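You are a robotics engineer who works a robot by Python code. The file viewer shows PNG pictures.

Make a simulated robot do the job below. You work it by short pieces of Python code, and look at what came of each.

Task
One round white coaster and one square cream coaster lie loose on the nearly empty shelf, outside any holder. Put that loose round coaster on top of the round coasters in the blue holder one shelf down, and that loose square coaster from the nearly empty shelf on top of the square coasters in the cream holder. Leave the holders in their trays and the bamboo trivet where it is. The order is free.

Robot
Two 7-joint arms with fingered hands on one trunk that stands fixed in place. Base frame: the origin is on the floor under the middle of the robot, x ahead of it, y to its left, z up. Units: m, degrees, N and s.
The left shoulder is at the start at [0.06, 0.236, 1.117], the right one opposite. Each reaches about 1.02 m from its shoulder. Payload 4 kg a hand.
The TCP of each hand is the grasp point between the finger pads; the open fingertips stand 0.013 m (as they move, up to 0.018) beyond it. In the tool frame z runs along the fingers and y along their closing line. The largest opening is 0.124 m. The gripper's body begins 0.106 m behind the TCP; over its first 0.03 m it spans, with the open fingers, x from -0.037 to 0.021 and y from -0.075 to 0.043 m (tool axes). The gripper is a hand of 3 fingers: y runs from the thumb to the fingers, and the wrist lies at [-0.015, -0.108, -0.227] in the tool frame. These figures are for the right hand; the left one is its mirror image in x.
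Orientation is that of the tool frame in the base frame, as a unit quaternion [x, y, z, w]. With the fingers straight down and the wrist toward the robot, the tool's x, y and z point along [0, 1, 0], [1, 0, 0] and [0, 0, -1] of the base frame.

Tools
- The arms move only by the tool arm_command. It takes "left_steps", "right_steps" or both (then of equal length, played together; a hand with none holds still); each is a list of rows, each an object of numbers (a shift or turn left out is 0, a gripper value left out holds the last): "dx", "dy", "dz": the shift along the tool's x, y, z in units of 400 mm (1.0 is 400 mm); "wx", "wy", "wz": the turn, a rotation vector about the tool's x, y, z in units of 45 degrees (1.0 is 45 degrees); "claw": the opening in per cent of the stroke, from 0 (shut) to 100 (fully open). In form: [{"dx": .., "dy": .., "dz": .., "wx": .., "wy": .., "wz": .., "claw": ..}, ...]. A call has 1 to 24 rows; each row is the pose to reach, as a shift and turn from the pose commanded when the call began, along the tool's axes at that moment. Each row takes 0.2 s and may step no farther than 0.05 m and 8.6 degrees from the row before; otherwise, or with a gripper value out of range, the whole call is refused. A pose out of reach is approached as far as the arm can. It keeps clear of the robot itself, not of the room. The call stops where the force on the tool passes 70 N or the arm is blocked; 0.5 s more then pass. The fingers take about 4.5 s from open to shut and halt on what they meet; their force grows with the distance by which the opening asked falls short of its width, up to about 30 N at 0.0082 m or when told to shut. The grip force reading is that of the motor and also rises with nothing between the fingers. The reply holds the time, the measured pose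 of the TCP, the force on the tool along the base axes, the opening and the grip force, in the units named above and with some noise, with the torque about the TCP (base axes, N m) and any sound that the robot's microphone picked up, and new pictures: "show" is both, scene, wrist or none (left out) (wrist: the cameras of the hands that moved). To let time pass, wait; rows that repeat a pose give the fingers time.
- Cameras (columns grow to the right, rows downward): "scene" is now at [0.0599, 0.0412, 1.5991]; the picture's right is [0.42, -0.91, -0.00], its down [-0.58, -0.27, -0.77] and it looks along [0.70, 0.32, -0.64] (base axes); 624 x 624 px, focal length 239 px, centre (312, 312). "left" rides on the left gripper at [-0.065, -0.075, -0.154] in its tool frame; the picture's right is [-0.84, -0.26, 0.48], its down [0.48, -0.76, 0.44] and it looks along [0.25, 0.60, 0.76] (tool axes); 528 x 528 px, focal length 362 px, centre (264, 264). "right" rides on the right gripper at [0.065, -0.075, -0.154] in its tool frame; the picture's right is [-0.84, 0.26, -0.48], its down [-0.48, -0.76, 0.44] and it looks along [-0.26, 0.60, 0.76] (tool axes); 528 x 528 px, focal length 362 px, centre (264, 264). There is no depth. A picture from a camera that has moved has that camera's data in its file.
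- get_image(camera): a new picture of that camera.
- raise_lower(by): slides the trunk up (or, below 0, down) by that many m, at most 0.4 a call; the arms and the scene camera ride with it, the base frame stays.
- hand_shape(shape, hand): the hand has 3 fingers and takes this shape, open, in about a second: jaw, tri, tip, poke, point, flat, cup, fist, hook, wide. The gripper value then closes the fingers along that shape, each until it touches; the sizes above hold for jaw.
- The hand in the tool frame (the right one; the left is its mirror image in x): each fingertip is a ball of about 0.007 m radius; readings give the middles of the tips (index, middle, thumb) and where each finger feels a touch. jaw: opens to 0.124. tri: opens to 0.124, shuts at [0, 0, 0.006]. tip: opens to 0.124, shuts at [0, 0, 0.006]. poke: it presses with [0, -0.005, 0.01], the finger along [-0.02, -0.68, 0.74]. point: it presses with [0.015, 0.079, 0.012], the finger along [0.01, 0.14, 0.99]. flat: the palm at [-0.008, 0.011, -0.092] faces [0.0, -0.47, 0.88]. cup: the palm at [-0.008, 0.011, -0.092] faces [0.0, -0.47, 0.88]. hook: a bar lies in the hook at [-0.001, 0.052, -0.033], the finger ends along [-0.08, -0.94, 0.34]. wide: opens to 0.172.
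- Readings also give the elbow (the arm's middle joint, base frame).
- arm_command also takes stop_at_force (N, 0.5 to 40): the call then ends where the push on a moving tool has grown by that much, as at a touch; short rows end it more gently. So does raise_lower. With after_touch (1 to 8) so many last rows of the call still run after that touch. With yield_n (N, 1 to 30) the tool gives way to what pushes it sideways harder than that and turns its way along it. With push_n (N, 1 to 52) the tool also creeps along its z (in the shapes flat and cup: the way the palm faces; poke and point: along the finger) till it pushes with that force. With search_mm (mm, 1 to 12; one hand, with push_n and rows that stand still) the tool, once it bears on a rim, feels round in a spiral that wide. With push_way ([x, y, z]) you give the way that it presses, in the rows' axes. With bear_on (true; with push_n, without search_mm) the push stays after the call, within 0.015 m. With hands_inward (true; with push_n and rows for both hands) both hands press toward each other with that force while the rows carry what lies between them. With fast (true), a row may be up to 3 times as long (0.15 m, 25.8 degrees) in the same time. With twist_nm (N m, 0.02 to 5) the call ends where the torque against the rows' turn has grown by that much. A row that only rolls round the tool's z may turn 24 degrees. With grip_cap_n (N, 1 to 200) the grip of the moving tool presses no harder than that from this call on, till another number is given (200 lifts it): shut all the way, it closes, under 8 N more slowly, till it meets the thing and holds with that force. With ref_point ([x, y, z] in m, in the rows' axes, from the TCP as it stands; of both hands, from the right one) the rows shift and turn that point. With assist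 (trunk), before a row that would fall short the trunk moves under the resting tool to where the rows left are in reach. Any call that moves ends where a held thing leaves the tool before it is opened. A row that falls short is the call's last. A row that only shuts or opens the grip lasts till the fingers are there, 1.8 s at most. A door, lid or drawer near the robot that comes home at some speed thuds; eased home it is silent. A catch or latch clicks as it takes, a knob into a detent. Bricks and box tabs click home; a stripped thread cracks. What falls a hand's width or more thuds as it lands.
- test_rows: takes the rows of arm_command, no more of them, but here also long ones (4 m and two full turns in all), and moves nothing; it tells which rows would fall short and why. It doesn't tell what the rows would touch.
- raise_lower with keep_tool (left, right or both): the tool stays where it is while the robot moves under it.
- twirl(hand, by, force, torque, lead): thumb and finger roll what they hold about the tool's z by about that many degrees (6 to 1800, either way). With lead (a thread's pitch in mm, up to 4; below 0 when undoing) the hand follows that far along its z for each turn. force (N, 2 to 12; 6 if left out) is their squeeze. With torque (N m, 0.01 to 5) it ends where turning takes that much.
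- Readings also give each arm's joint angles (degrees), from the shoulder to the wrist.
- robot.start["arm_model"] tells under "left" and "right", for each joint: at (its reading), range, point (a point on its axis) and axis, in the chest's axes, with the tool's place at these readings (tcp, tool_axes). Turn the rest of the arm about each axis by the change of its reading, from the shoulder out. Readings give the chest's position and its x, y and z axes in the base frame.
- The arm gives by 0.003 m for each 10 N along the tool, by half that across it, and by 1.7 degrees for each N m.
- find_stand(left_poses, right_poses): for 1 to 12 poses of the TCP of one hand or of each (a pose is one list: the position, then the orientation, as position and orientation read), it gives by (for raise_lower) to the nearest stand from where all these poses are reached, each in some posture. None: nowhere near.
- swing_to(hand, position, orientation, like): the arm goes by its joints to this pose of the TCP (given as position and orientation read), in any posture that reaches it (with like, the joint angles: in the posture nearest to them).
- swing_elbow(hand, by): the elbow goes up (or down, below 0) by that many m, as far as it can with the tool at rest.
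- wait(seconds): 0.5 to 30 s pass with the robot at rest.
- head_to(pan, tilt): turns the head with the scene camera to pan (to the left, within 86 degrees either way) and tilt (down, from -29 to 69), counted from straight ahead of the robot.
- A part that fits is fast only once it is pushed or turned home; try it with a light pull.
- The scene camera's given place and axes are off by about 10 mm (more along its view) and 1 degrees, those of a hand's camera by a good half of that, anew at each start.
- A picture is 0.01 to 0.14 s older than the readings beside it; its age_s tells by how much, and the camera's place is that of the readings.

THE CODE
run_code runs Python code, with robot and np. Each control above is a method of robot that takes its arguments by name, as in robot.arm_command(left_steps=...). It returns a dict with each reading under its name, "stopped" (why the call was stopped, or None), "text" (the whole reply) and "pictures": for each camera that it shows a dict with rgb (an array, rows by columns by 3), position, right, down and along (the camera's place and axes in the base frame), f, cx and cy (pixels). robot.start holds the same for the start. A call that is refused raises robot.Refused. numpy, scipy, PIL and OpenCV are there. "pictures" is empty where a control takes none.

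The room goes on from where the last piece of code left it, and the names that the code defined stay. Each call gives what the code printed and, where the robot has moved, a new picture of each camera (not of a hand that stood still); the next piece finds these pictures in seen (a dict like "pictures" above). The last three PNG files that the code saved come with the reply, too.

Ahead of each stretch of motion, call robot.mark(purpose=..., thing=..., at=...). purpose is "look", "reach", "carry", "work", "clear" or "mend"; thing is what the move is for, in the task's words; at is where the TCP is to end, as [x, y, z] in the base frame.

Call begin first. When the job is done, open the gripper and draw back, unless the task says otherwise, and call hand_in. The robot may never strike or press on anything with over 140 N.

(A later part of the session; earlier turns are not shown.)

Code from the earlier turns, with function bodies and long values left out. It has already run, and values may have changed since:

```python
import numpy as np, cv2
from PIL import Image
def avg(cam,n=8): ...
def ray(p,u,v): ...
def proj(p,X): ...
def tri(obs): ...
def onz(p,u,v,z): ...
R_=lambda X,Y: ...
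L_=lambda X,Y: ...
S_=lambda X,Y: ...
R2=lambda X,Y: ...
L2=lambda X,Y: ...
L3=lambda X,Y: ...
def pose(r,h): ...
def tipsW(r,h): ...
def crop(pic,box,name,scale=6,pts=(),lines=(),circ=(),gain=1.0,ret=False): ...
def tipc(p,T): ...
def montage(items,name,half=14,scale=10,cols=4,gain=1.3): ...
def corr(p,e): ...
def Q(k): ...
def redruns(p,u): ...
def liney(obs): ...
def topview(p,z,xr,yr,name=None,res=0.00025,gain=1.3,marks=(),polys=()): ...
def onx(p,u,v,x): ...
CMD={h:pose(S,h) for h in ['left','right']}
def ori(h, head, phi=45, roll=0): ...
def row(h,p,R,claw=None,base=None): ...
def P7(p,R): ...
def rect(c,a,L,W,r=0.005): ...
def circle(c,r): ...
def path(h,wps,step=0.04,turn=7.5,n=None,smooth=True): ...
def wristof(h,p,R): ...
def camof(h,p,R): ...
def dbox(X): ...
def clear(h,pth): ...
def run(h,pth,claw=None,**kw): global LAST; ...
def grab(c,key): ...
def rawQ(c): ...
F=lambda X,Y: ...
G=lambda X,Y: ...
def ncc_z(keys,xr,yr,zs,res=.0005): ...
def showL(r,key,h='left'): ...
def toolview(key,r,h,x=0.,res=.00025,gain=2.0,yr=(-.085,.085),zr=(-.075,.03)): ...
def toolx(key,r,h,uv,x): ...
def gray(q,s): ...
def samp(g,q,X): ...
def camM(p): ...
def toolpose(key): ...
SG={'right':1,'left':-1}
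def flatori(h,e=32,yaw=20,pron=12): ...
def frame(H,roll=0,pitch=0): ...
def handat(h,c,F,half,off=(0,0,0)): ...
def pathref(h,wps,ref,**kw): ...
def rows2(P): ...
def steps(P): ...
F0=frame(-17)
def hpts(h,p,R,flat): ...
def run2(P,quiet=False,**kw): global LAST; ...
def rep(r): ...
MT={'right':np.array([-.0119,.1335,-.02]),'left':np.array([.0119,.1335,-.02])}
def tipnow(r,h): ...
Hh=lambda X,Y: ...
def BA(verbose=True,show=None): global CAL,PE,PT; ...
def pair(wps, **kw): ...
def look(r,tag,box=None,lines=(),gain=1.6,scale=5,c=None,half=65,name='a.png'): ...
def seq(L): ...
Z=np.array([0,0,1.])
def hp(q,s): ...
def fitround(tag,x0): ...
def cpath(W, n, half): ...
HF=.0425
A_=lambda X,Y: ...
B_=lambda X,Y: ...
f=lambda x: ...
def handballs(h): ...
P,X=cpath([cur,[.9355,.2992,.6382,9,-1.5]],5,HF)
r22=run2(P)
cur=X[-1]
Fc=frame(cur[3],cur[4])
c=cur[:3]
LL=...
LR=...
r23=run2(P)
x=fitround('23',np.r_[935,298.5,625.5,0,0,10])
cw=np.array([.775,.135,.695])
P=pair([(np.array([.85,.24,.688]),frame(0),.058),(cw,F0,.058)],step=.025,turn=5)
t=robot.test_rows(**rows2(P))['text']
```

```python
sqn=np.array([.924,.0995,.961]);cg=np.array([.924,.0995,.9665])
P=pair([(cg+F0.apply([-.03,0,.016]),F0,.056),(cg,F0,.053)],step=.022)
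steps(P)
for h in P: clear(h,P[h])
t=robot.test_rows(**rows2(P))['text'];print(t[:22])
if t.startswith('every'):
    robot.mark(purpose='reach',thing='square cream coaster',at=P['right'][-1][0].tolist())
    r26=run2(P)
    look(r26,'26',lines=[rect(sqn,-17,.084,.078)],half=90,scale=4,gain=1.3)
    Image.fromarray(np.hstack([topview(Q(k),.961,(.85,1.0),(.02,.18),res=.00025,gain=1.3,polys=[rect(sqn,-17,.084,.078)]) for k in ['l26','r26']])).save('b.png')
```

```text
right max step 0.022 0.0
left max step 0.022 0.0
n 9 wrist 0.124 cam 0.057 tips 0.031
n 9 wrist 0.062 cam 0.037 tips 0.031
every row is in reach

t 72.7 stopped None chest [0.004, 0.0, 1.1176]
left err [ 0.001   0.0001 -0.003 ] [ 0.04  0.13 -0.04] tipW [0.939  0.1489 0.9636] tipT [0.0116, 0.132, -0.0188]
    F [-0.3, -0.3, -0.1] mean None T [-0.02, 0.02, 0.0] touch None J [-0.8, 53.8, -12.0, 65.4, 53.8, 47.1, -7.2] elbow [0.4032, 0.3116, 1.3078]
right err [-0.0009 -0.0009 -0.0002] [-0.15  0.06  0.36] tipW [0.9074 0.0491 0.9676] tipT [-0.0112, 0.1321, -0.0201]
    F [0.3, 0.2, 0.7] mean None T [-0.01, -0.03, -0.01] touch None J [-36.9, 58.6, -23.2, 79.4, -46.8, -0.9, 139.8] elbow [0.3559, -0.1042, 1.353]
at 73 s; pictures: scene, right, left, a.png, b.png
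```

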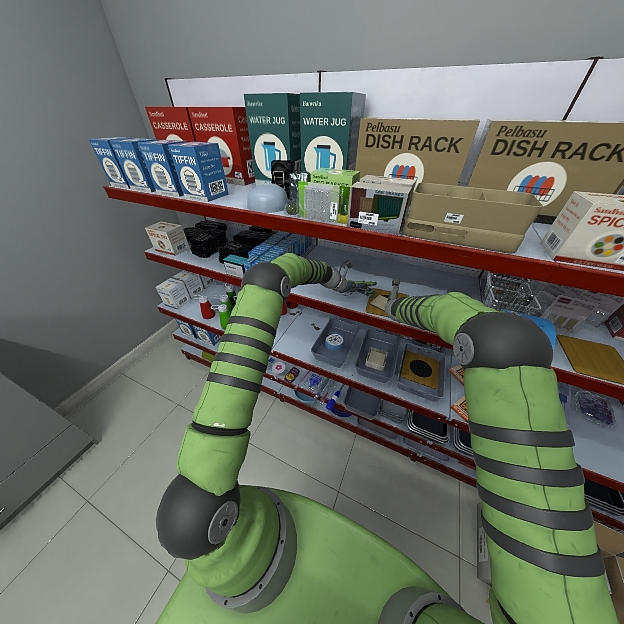

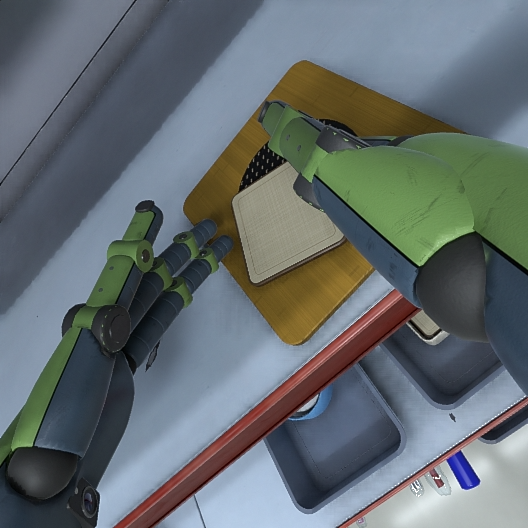

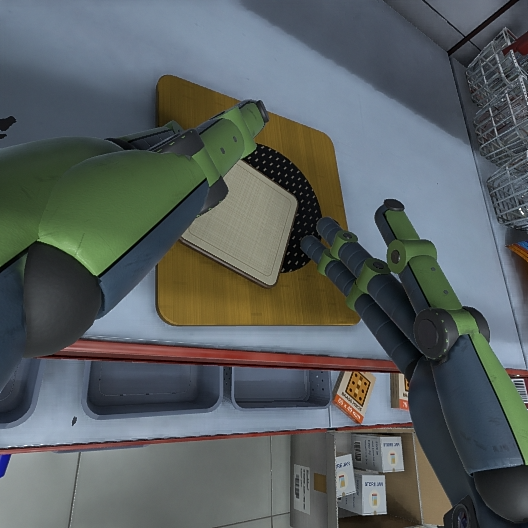

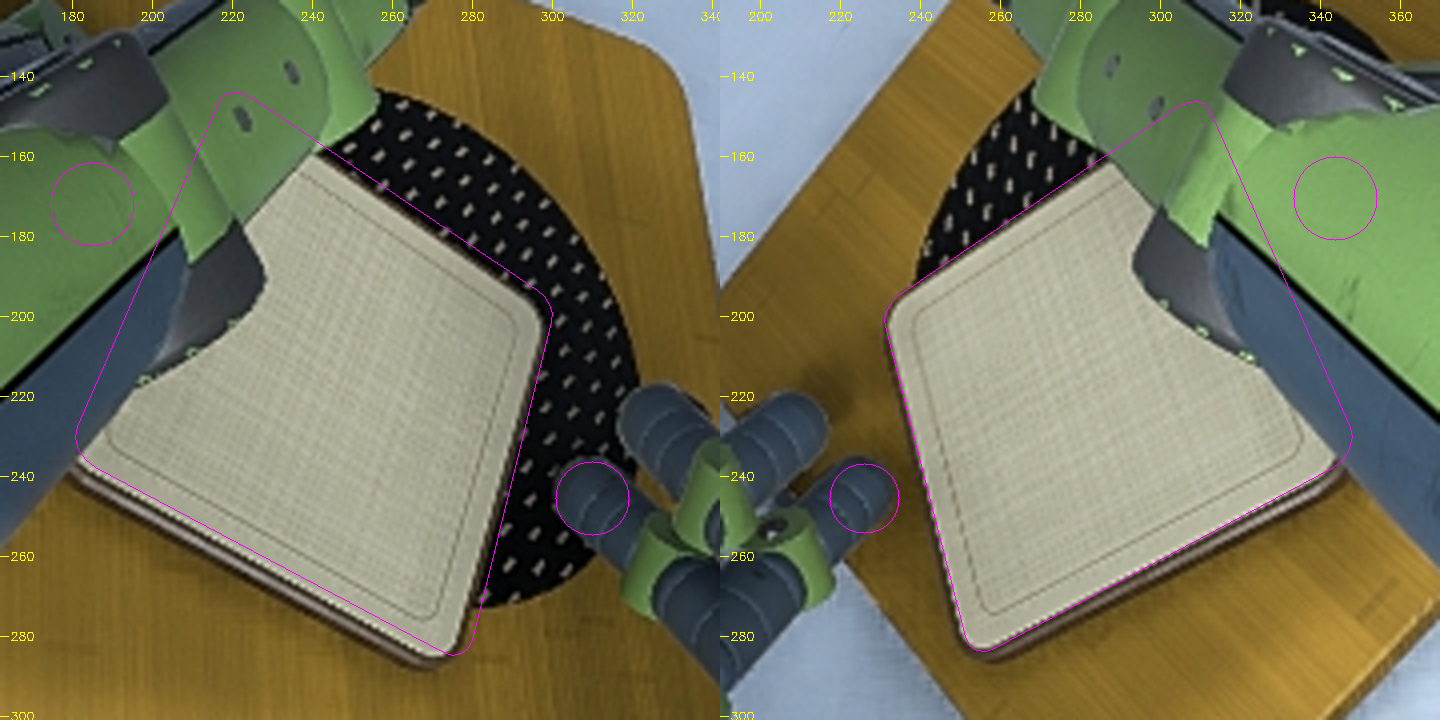

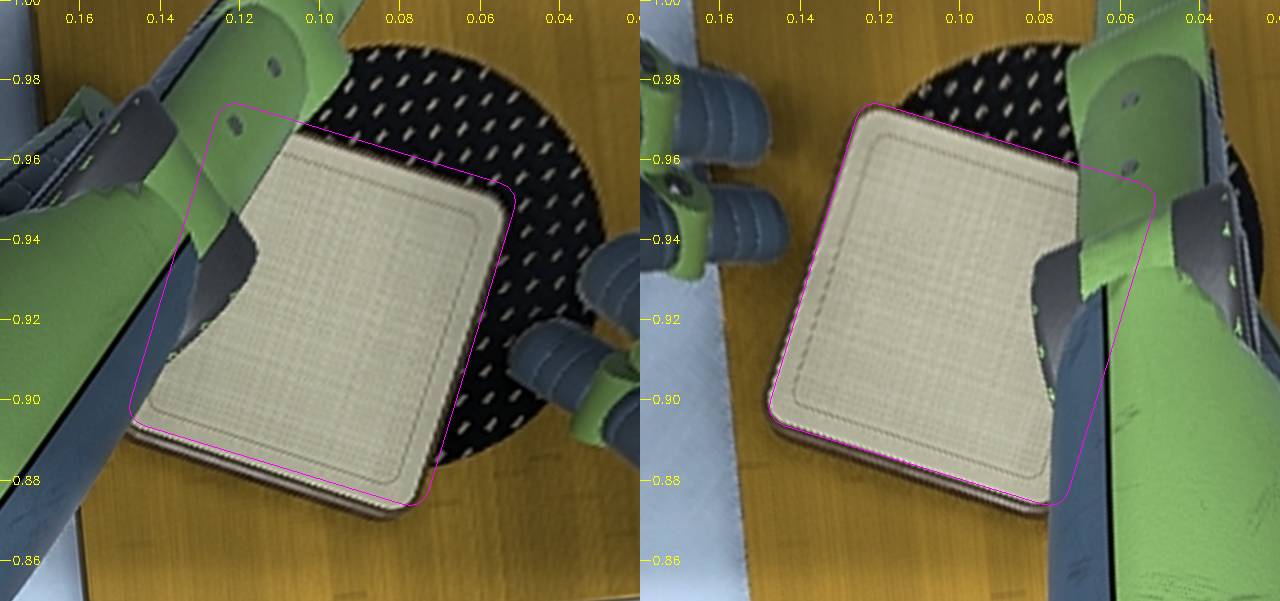

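```python
OFF={'left':np.array([0,0,.0028]),'right':np.array([0,.0005,-.0008])}
def handat(h,c,F,half):
    R=F*flatori(h);return np.array(c)+OFF[h]+F.apply([0,-SG[h]*half,0])-R.apply(MT[h]),R
cg=np.array([.9229,.0998,.9606])
P=pair([(cg+.001*Z,F0,.051),(cg,F0,.049)],n=4)
robot.mark(purpose='reach',thing='square cream coaster',at=P['right'][-1][0].tolist())
r27=run2(P)
for h in SG:
    t=r27.get(h+'_touch')
    if t and t[1]: p,R=pose(r27,h);print(h,'touch W',p+R.apply(t[1]),'rel tip',R.apply(np.array(t[1])-r27[h+'_fingertips'][1]))
look(r27,'27',half=90,scale=4,gain=1.3)
```

```text
t 73.9 stopped None chest [0.0038, 0.0, 1.1176]
left err [-0.0005 -0.0008 -0.001 ] [ 0.09 -0.06 -0.04] tipW [0.9375 0.1461 0.9636] tipT [0.011, 0.1338, -0.0208]
    F [-0.3, 0.4, 0.6] mean None T [0.03, -0.12, 0.02] touch [None, [0.0151, 0.1404, -0.0199], None] J [-0.8, 53.6, -11.6, 66.4, 54.1, 46.2, -8.0] elbow [0.4055, 0.31, 1.3086]
right err [-0.     -0.0035  0.0013] [-0.3  -0.02  0.11] tipW [0.9089 0.049  0.964 ] tipT [-0.0101, 0.1332, -0.0217]
    F [0.5, -1.7, 0.9] mean None T [-0.17, -0.15, -0.06] touch [None, [-0.0143, 0.1411, -0.0193], None] J [-38.0, 59.9, -24.8, 79.0, -45.8, -1.5, 140.2] elbow [0.3556, -0.0958, 1.3461]
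right touch W [0.9132 0.0457 0.9565] rel tip [ 0.0043 -0.0033 -0.0075]
left touch W [0.942  0.1477 0.9574] rel tip [ 0.0045  0.0016 -0.0062]
at 74 s; pictures: scene, right, left, a.png
```

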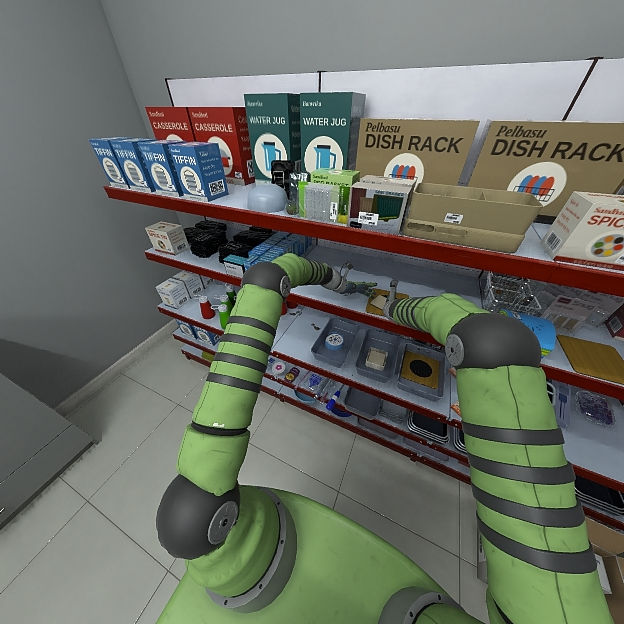

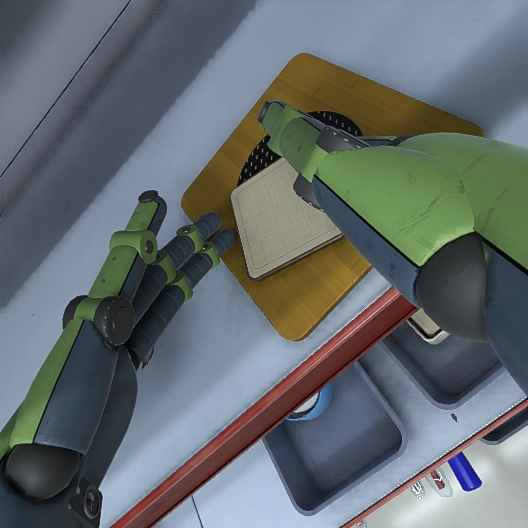

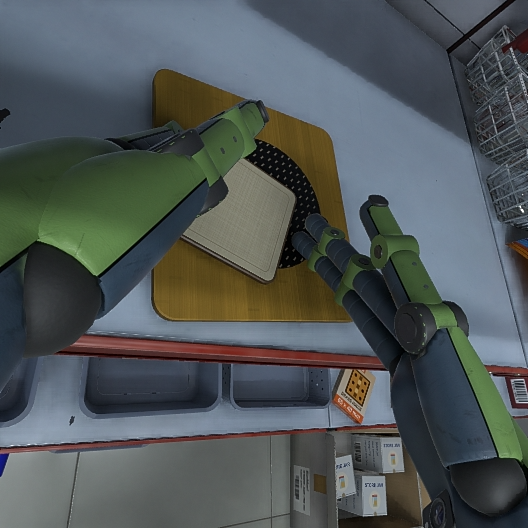

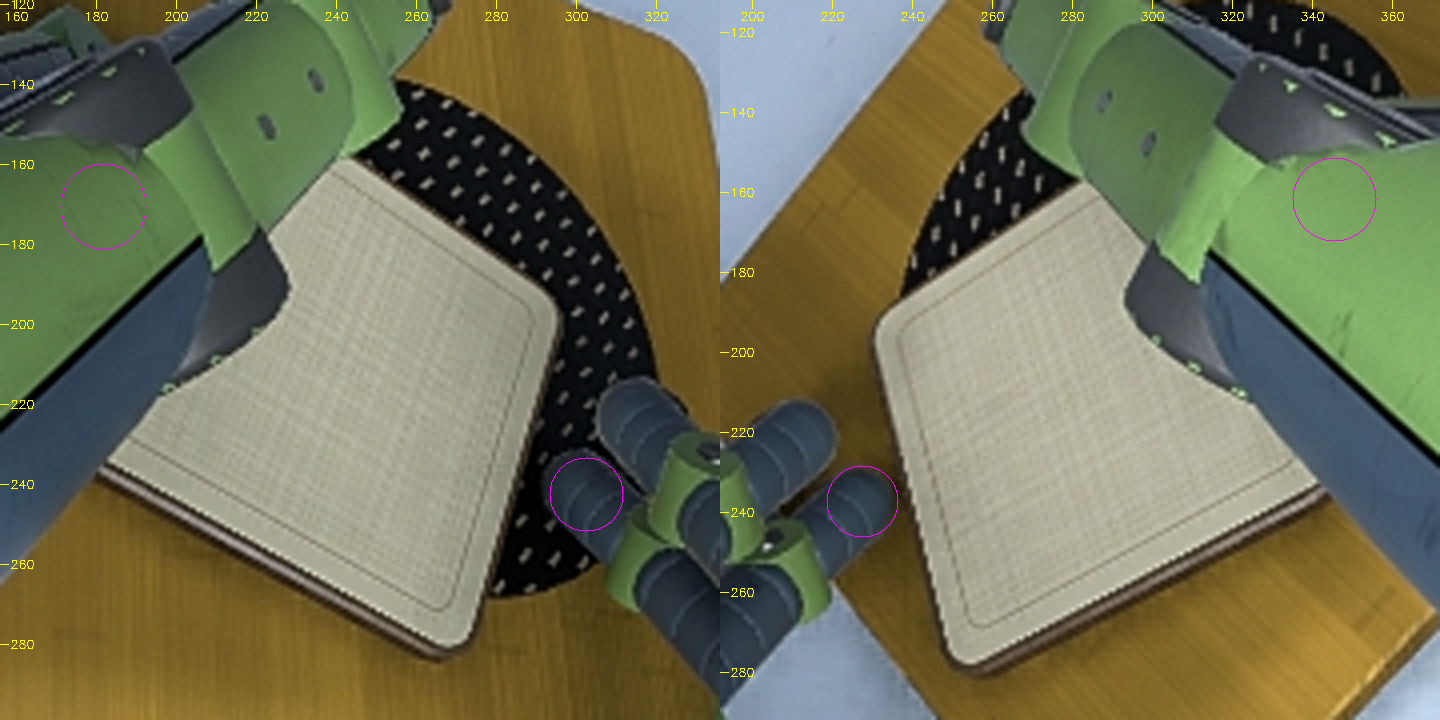

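```python
cg=np.array([.9229,.0998,.9604]);HS=.0385
P={h:[] for h in SG}
for e,hf in [(32.5,.0487),(30,.048),(27.5,.047),(25.5,.046),(25,.0445),(25,.043),(25,.0415),(25,.040),(25,HS),(25,HS),(25,HS)]:
    flatori.__defaults__=(e,9,16)
    for h in SG: P[h].append(handat(h,cg,F0,hf))
steps(P)
t=robot.test_rows(**rows2(P))['text'];print(t[:22])
def touches(r):
    for h in SG:
        t=r.get(h+'_touch')
        if t and t[1]: p,R=pose(r,h);print(h,'touch W',p+R.apply(t[1]),'rel tip',R.apply(np.array(t[1])-r[h+'_fingertips'][1]))
if t.startswith('every'):
    robot.mark(purpose='reach',thing='square cream coaster',at=P['right'][-1][0].tolist())
    r28=run2(P);touches(r28)
    look(r28,'28',half=90,scale=4,gain=1.3)
    Image.fromarray(np.hstack([topview(Q(k),.961,(.85,1.0),(.02,.18),res=.00025,gain=1.3,polys=[rect(sqn,-17,.084,.078)]) for k in ['l28','r28']])).save('b.png')
```

```text
right max step 0.0048 2.5
left max step 0.0048 2.5
every row is in reach

t 76.6 stopped None chest [0.0034, 0.0013, 1.1174]
left err [ 0.0024  0.0016 -0.0015] [ 0.36 -0.04  0.83] tipW [0.937  0.1428 0.9624] tipT [0.0124, 0.1343, -0.0225]
    F [1.7, 3.6, 0.7] mean [0.92, 2.82, 0.66] T [0.16, -0.13, 0.41] touch [None, [0.0121, 0.1329, -0.0172], None] J [5.8, 51.9, -1.7, 75.0, 64.3, 38.2, -27.1] elbow [0.3965, 0.3437, 1.3055]
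right err [-0.0008 -0.0024  0.0008] [-0.54 -0.33 -1.03] tipW [0.9078 0.0583 0.9626] tipT [-0.0121, 0.1326, -0.0217]
    F [-1.8, -5.5, 1.2] mean [-0.99, -3.63, 2.0] T [-0.36, -0.16, -0.48] touch [None, [-0.0144, 0.1342, -0.0171], None] J [-54.4, 72.6, -51.0, 83.6, -29.0, -17.6, 144.2] elbow [0.3113, 0.0116, 1.3098]
right touch W [0.9101 0.0605 0.9582] rel tip [ 0.0023  0.0022 -0.0043]
left touch W [0.9353 0.1378 0.9607] rel tip [-0.0016 -0.005  -0.0016]
at 77 s; pictures: scene, right, left, a.png, b.png
```

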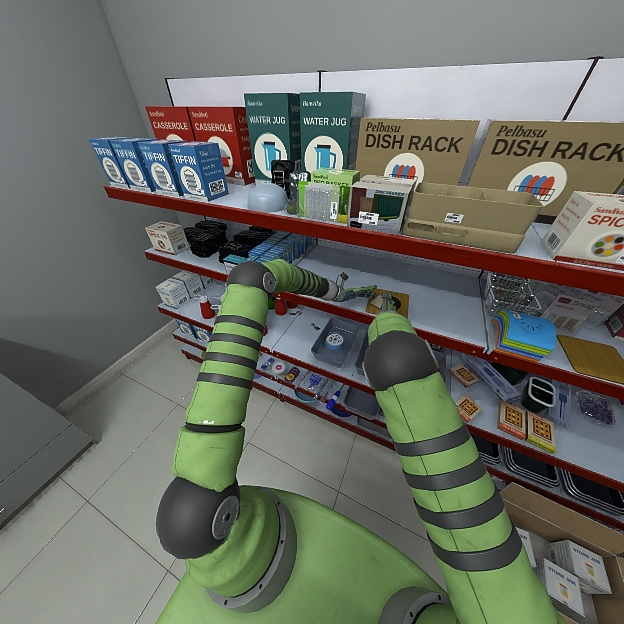

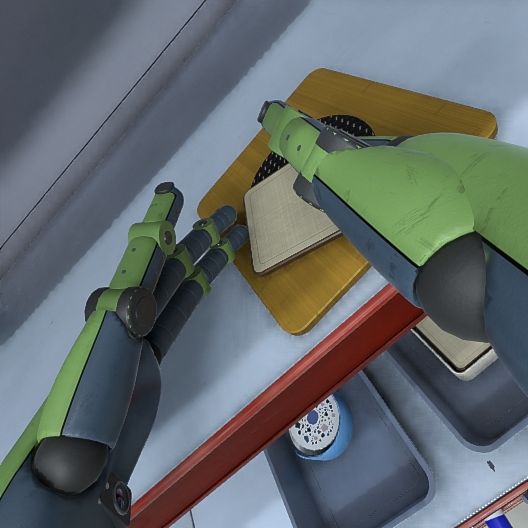

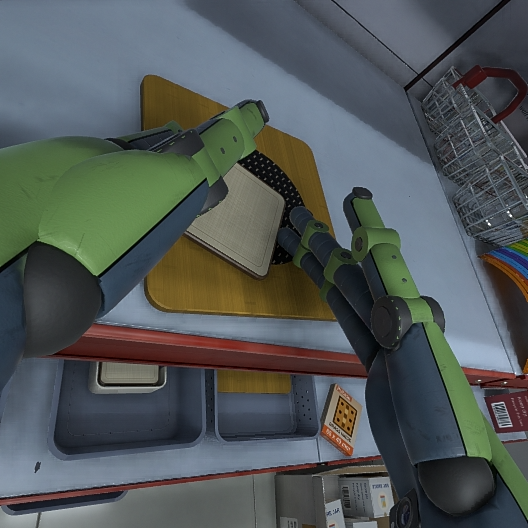

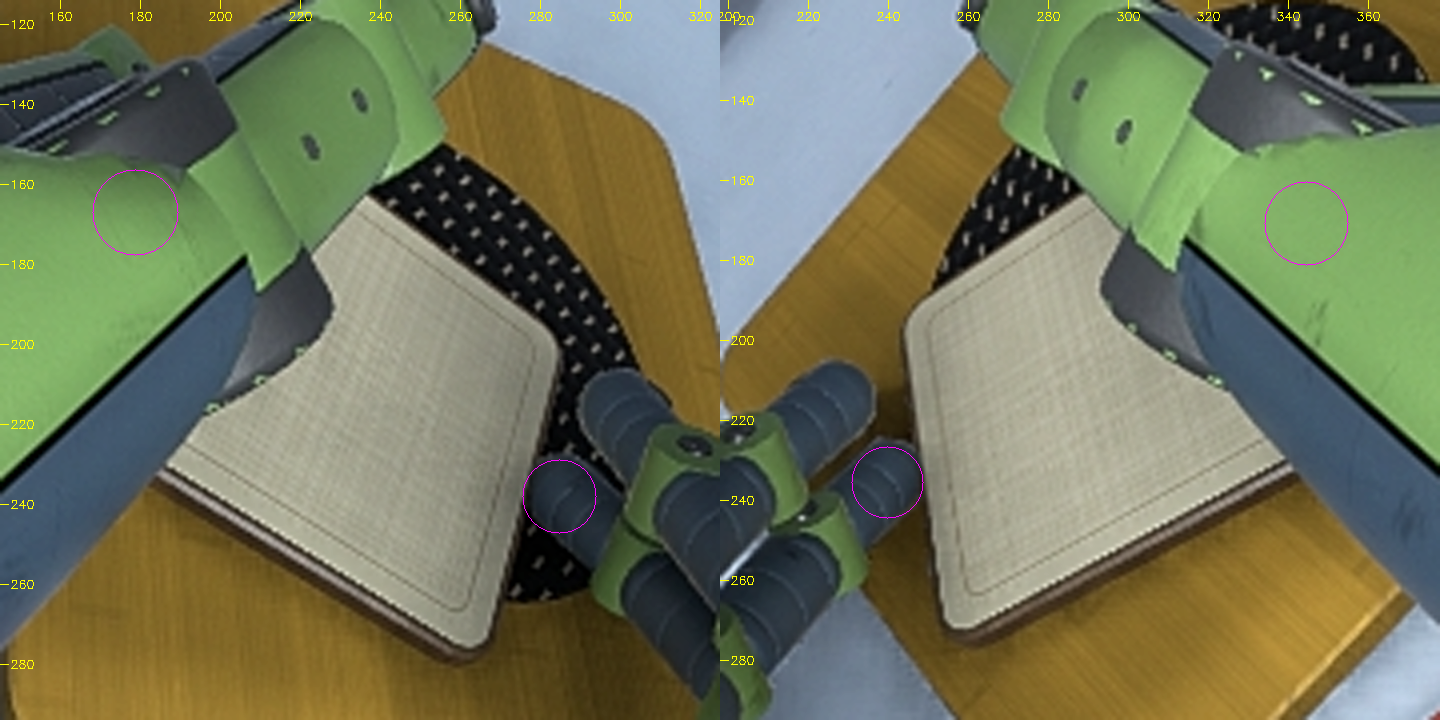

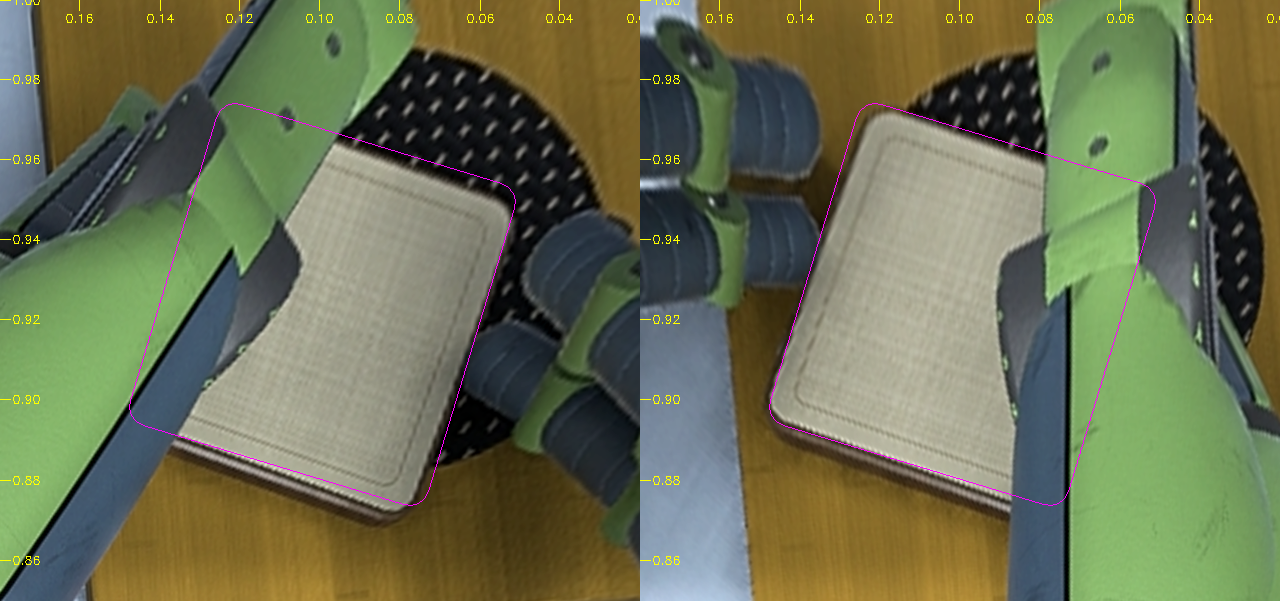

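```python
HS=.0373
P=seq([(cg+dz*Z+F0.apply([-du,0,0]),frame(-17,rl),hf) for du,dz,rl,hf in [(0,.0005,-.4,.038),(0,.0012,-.9,HS),(0,.0025,-1.2,HS),(0,.005,-1.2,HS),(0,.008,-1.2,HS),(.002,.012,-1.2,HS),(.004,.015,-1.2,HS),(.006,.017,-1.2,HS),(.006,.017,-1.2,HS),(.006,.017,-1.2,HS)]])
robot.mark(purpose='carry',thing='square cream coaster',at=P['right'][-1][0].tolist())
r29=run2(P);touches(r29);cur=np.r_[cg+.017*Z+F0.apply([-.006,0,0]),-17,-1.2]
look(r29,'29',half=90,scale=4,gain=1.3,lines=[rect(cur[:3]-.0012*Z,-17,.083,.077)])
```

```text
t 78.7 stopped None chest [0.0038, 0.0009, 1.118]
left err [ 0.0012 -0.0006 -0.0024] [-0.13  0.14  0.11] tipW [0.9278 0.1357 0.9779] tipT [0.0107, 0.1318, -0.0194]
    F [0.3, -0.3, -0.4] mean [0.04, -0.33, 0.11] T [0.0, 0.02, 0.0] touch None J [4.9, 50.5, -3.0, 75.9, 65.4, 40.6, -26.5] elbow [0.3908, 0.3424, 1.3183]
right err [-0.0012 -0.0005  0.0014] [-0.2  -0.18  0.09] tipW [0.9054 0.0669 0.981 ] tipT [-0.0103, 0.1326, -0.0199]
    F [-0.2, -0.6, 0.2] mean [-0.56, 0.2, 0.01] T [0.0, 0.0, -0.01] touch None J [-54.2, 69.7, -48.6, 83.6, -32.2, -15.1, 143.4] elbow [0.3091, -0.0001, 1.3264]
at 79 s; pictures: scene, right, left, a.png
```

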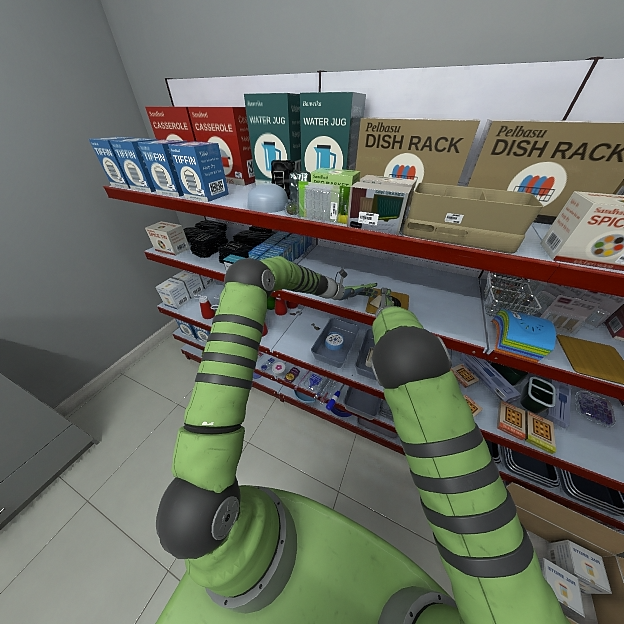

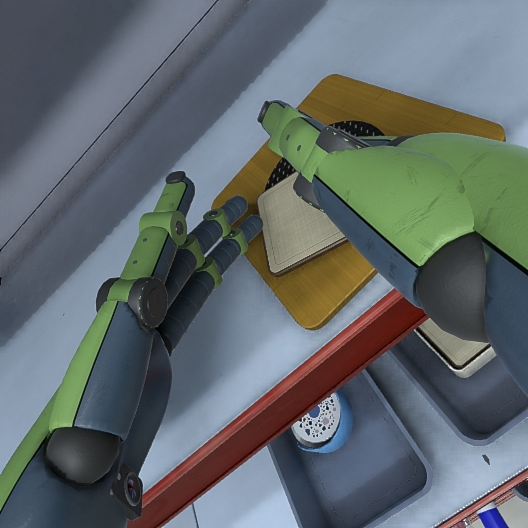

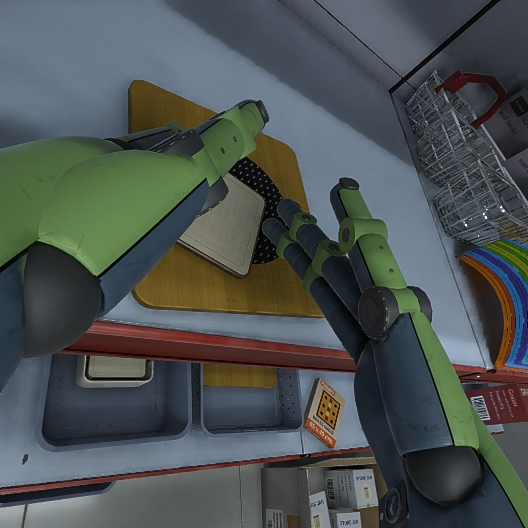

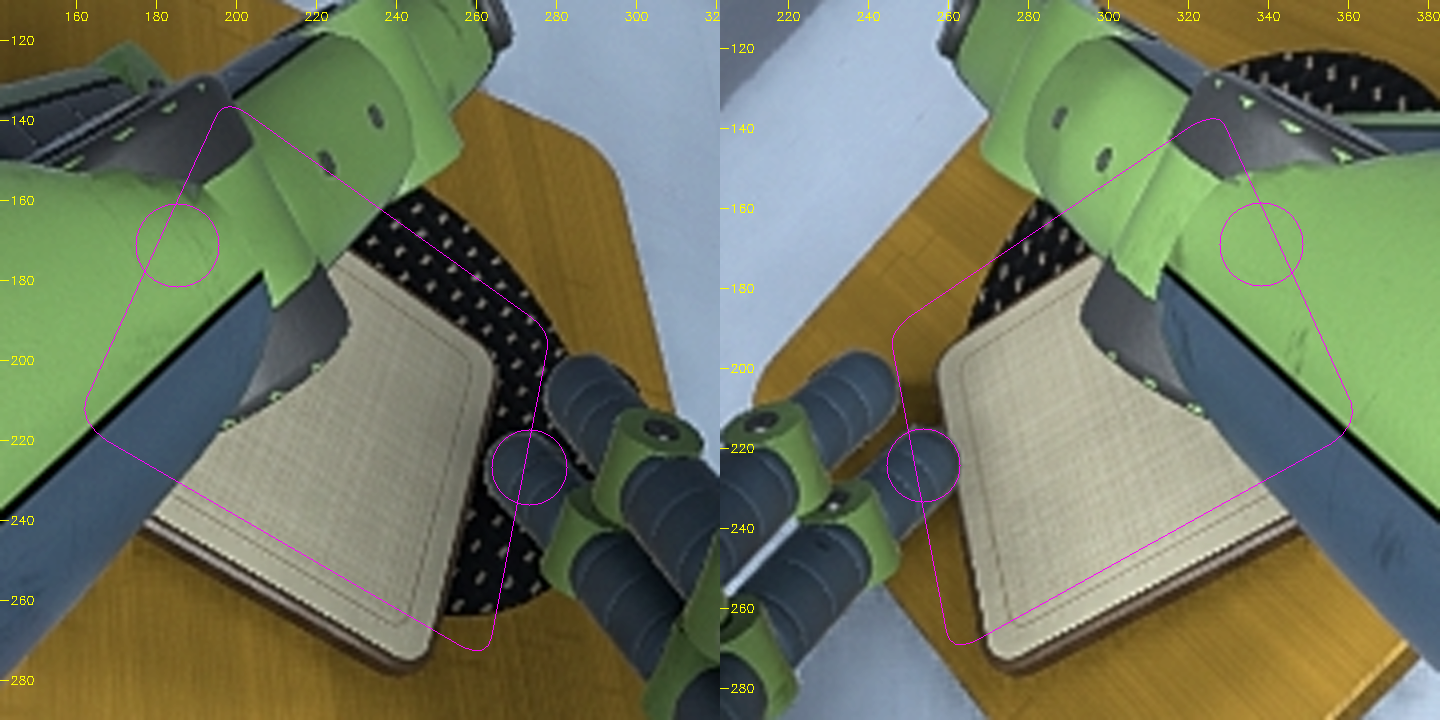

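```python
tv=np.array([.932,.083,.956])
Image.fromarray(np.hstack([topview(Q(k),.956,(.80,1.04),(-.02,.2),res=.0004,gain=1.4,polys=[rect(tv,4.5,.176,.166,.012)]) for k in ['l29','r29','l25']])).save('a.png')
Image.fromarray(np.hstack([topview(Q(k),.961,(.85,1.0),(.02,.18),res=.00025,gain=1.3,polys=[rect(sqn,-17,.084,.078)]) for k in ['l29','r29']])).save('b.png')
q=Q('l2');c0=np.array([.9222,.0915,.961])+F0.apply([-.042,.025,0])
print([proj(q,c0-d*Z) for d in (0,.001,.005)])
Image.fromarray(np.hstack([crop(q,(320,320,380,410),None,10,gain=2.2,ret=True),crop(q,(270,200,330,290),None,10,gain=2.2,ret=True)])).save('c.png')
```

```text
[array([339.3658, 330.773 ]), array([341.8308, 330.4638]), array([351.5534, 329.244 ])]
at 79 s; pictures: a.png, b.png, c.png
```

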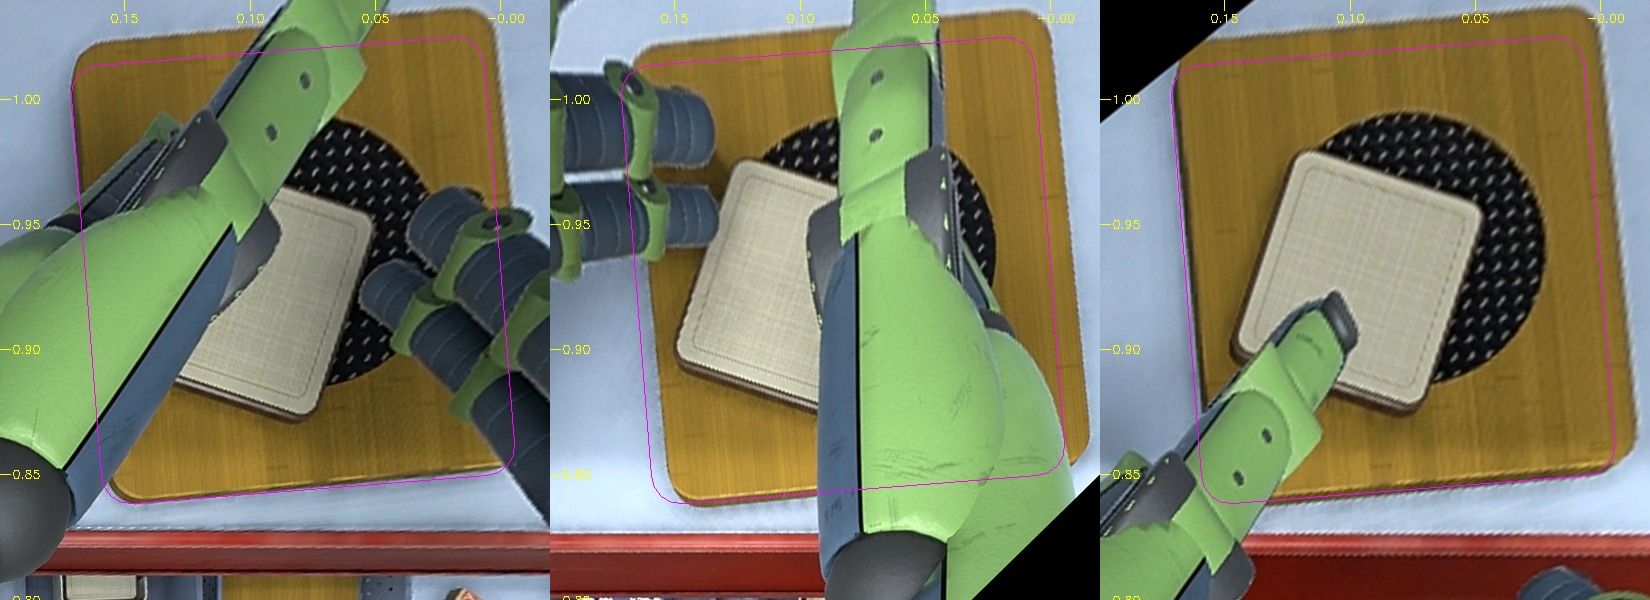

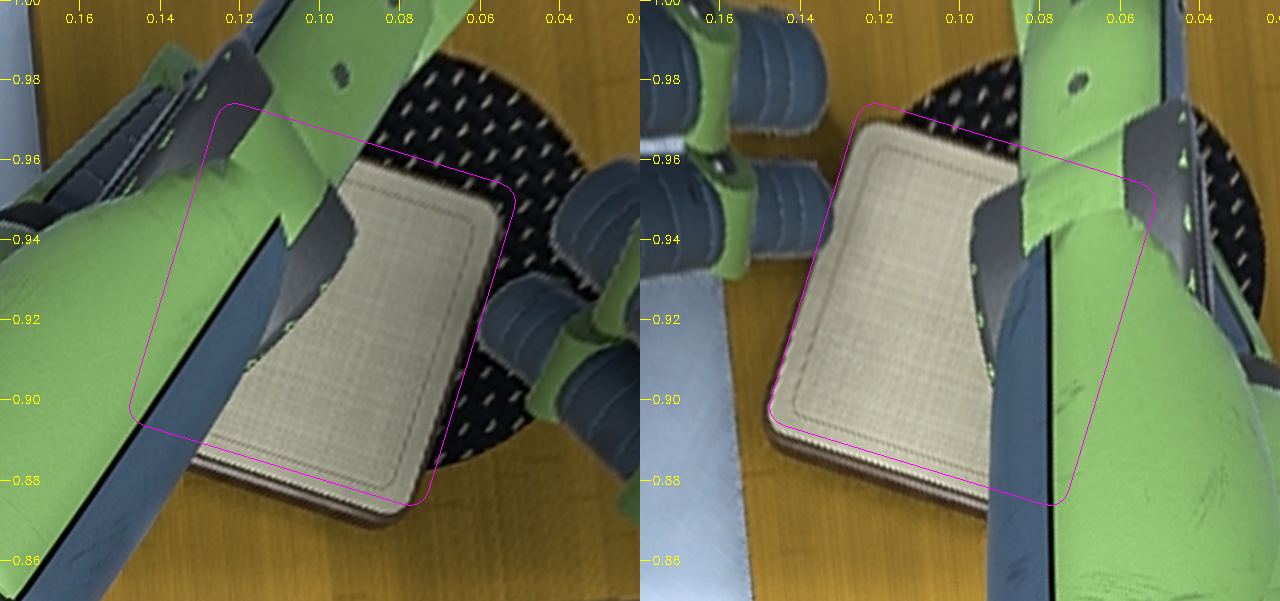

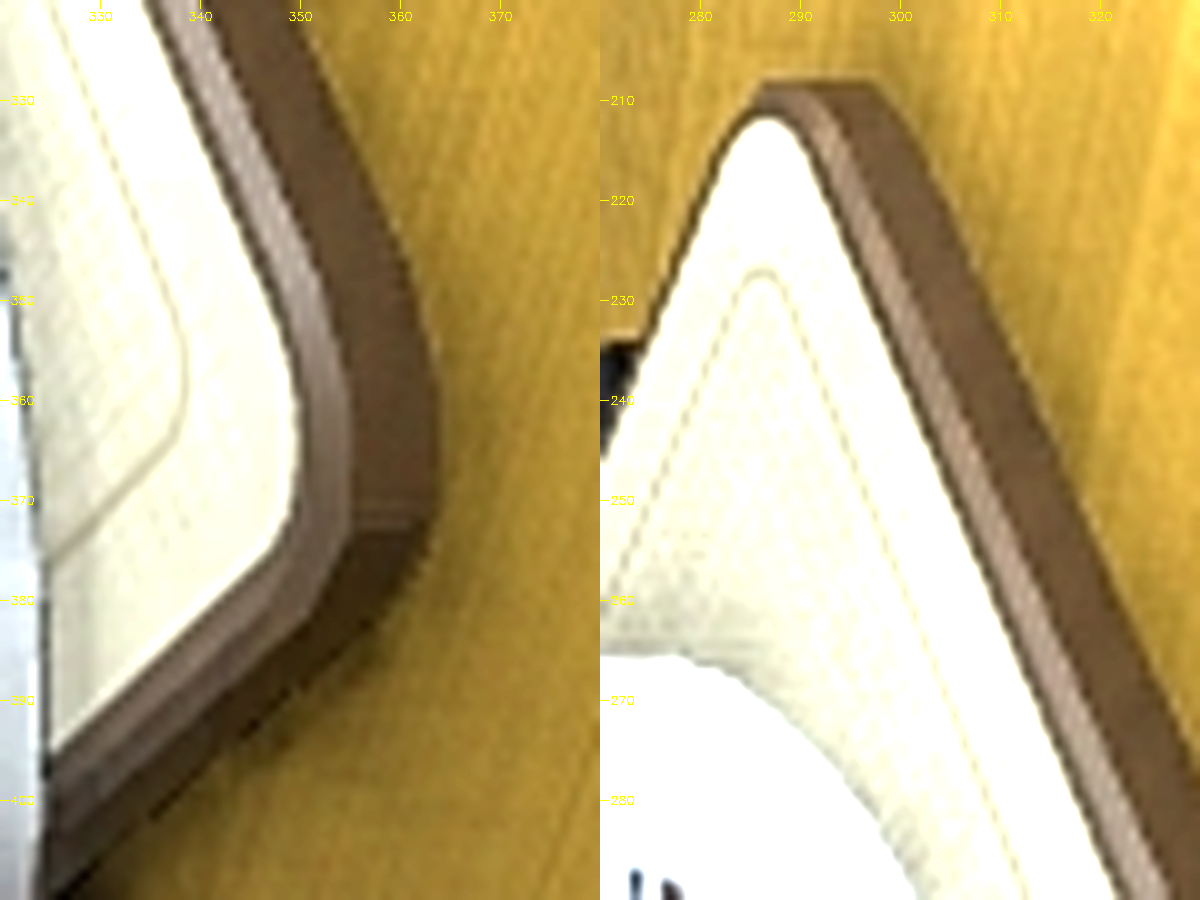

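```python
ORI={'left':(32,9,16),'right':(32,12,16)}
OFF={'left':np.array([0,0,.0028]),'right':np.array([0,.0005,.0006])}
def handat(h,c,F,half):
    R=F*flatori(h,*ORI[h]);return np.array(c)+OFF[h]+F.apply([0,-SG[h]*half,0])-R.apply(MT[h]),R
cg=np.array([.9205,.1012,.9610])
P=pair([(cg+.011*Z+F0.apply([-.002,0,0]),F0,.050),(cg+.001*Z,F0,.0495)],n=6)
Pq=seq([(cg,F0,hf) for hf in (.047,.0445,.0425,.041)])
P={h:P[h]+Pq[h] for h in SG};steps(P)
print([(p+R.apply(MT['right'])).round(4).tolist() for p,R in P['right']])
t=robot.test_rows(**rows2(P))['text'];print(t[:22])
def tops(tag,c,H,z=.961,name='b.png',extra=()):
    Image.fromarray(np.hstack([topview(Q(k+tag),z,(c[0]-.075,c[0]+.075),(c[1]-.08,c[1]+.08),res=.00025,gain=1.3,polys=[rect(c,H,.084,.078)]+list(extra),marks=[c]) for k in 'lr'])).save(name)
if t.startswith('every'):
    robot.mark(purpose='mend',thing='square cream coaster',at=P['right'][-1][0].tolist())
    r30=run2(P);touches(r30)
    look(r30,'30',half=90,scale=4,gain=1.3);tops('30',cg,-17)
```

```text
right max step 0.0061 2.1
left max step 0.0055 2.1
[[0.9056, 0.0641, 0.9773], [0.9046, 0.0601, 0.9769], [0.9041, 0.0565, 0.9756], [0.904, 0.0546, 0.9734], [0.9048, 0.0544, 0.9681], [0.906, 0.0544, 0.9626], [0.9068, 0.0568, 0.9616], [0.9075, 0.0591, 0.9616], [0.9081, 0.0611, 0.9616], [0.9085, 0.0625, 0.9616]]
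every row is in reach

t 81.3 stopped None chest [0.0039, 0.0006, 1.1183]
left err [ 0.0028 -0.0005 -0.001 ] [ 0.03 -0.24  0.54] tipW [0.9363 0.1422 0.9643] tipT [0.0113, 0.1343, -0.0216]
    F [1.1, 2.1, -0.6] mean None T [0.13, -0.09, 0.24] touch [None, [0.011, 0.1327, -0.0171], None] J [-0.1, 52.3, -9.7, 70.4, 57.4, 43.0, -13.0] elbow [0.3981, 0.3108, 1.3156]
right err [ 0.0001 -0.0011  0.0004] [-0.22 -0.25 -0.41] tipW [0.9084 0.0593 0.9635] tipT [-0.0115, 0.134, -0.0213]
    F [-0.6, -2.0, 1.1] mean None T [-0.11, -0.03, -0.24] touch [None, [-0.0104, 0.1324, -0.0159], None] J [-41.9, 61.4, -31.2, 80.8, -50.3, -7.8, 147.0] elbow [0.3448, -0.0786, 1.3514]
right touch W [0.9096 0.0648 0.9625] rel tip [ 0.0012  0.0055 -0.001 ]
left touch W [0.9344 0.138  0.963 ] rel tip [-0.0019 -0.0042 -0.0012]
at 81 s; pictures: scene, right, left, a.png, b.png
```

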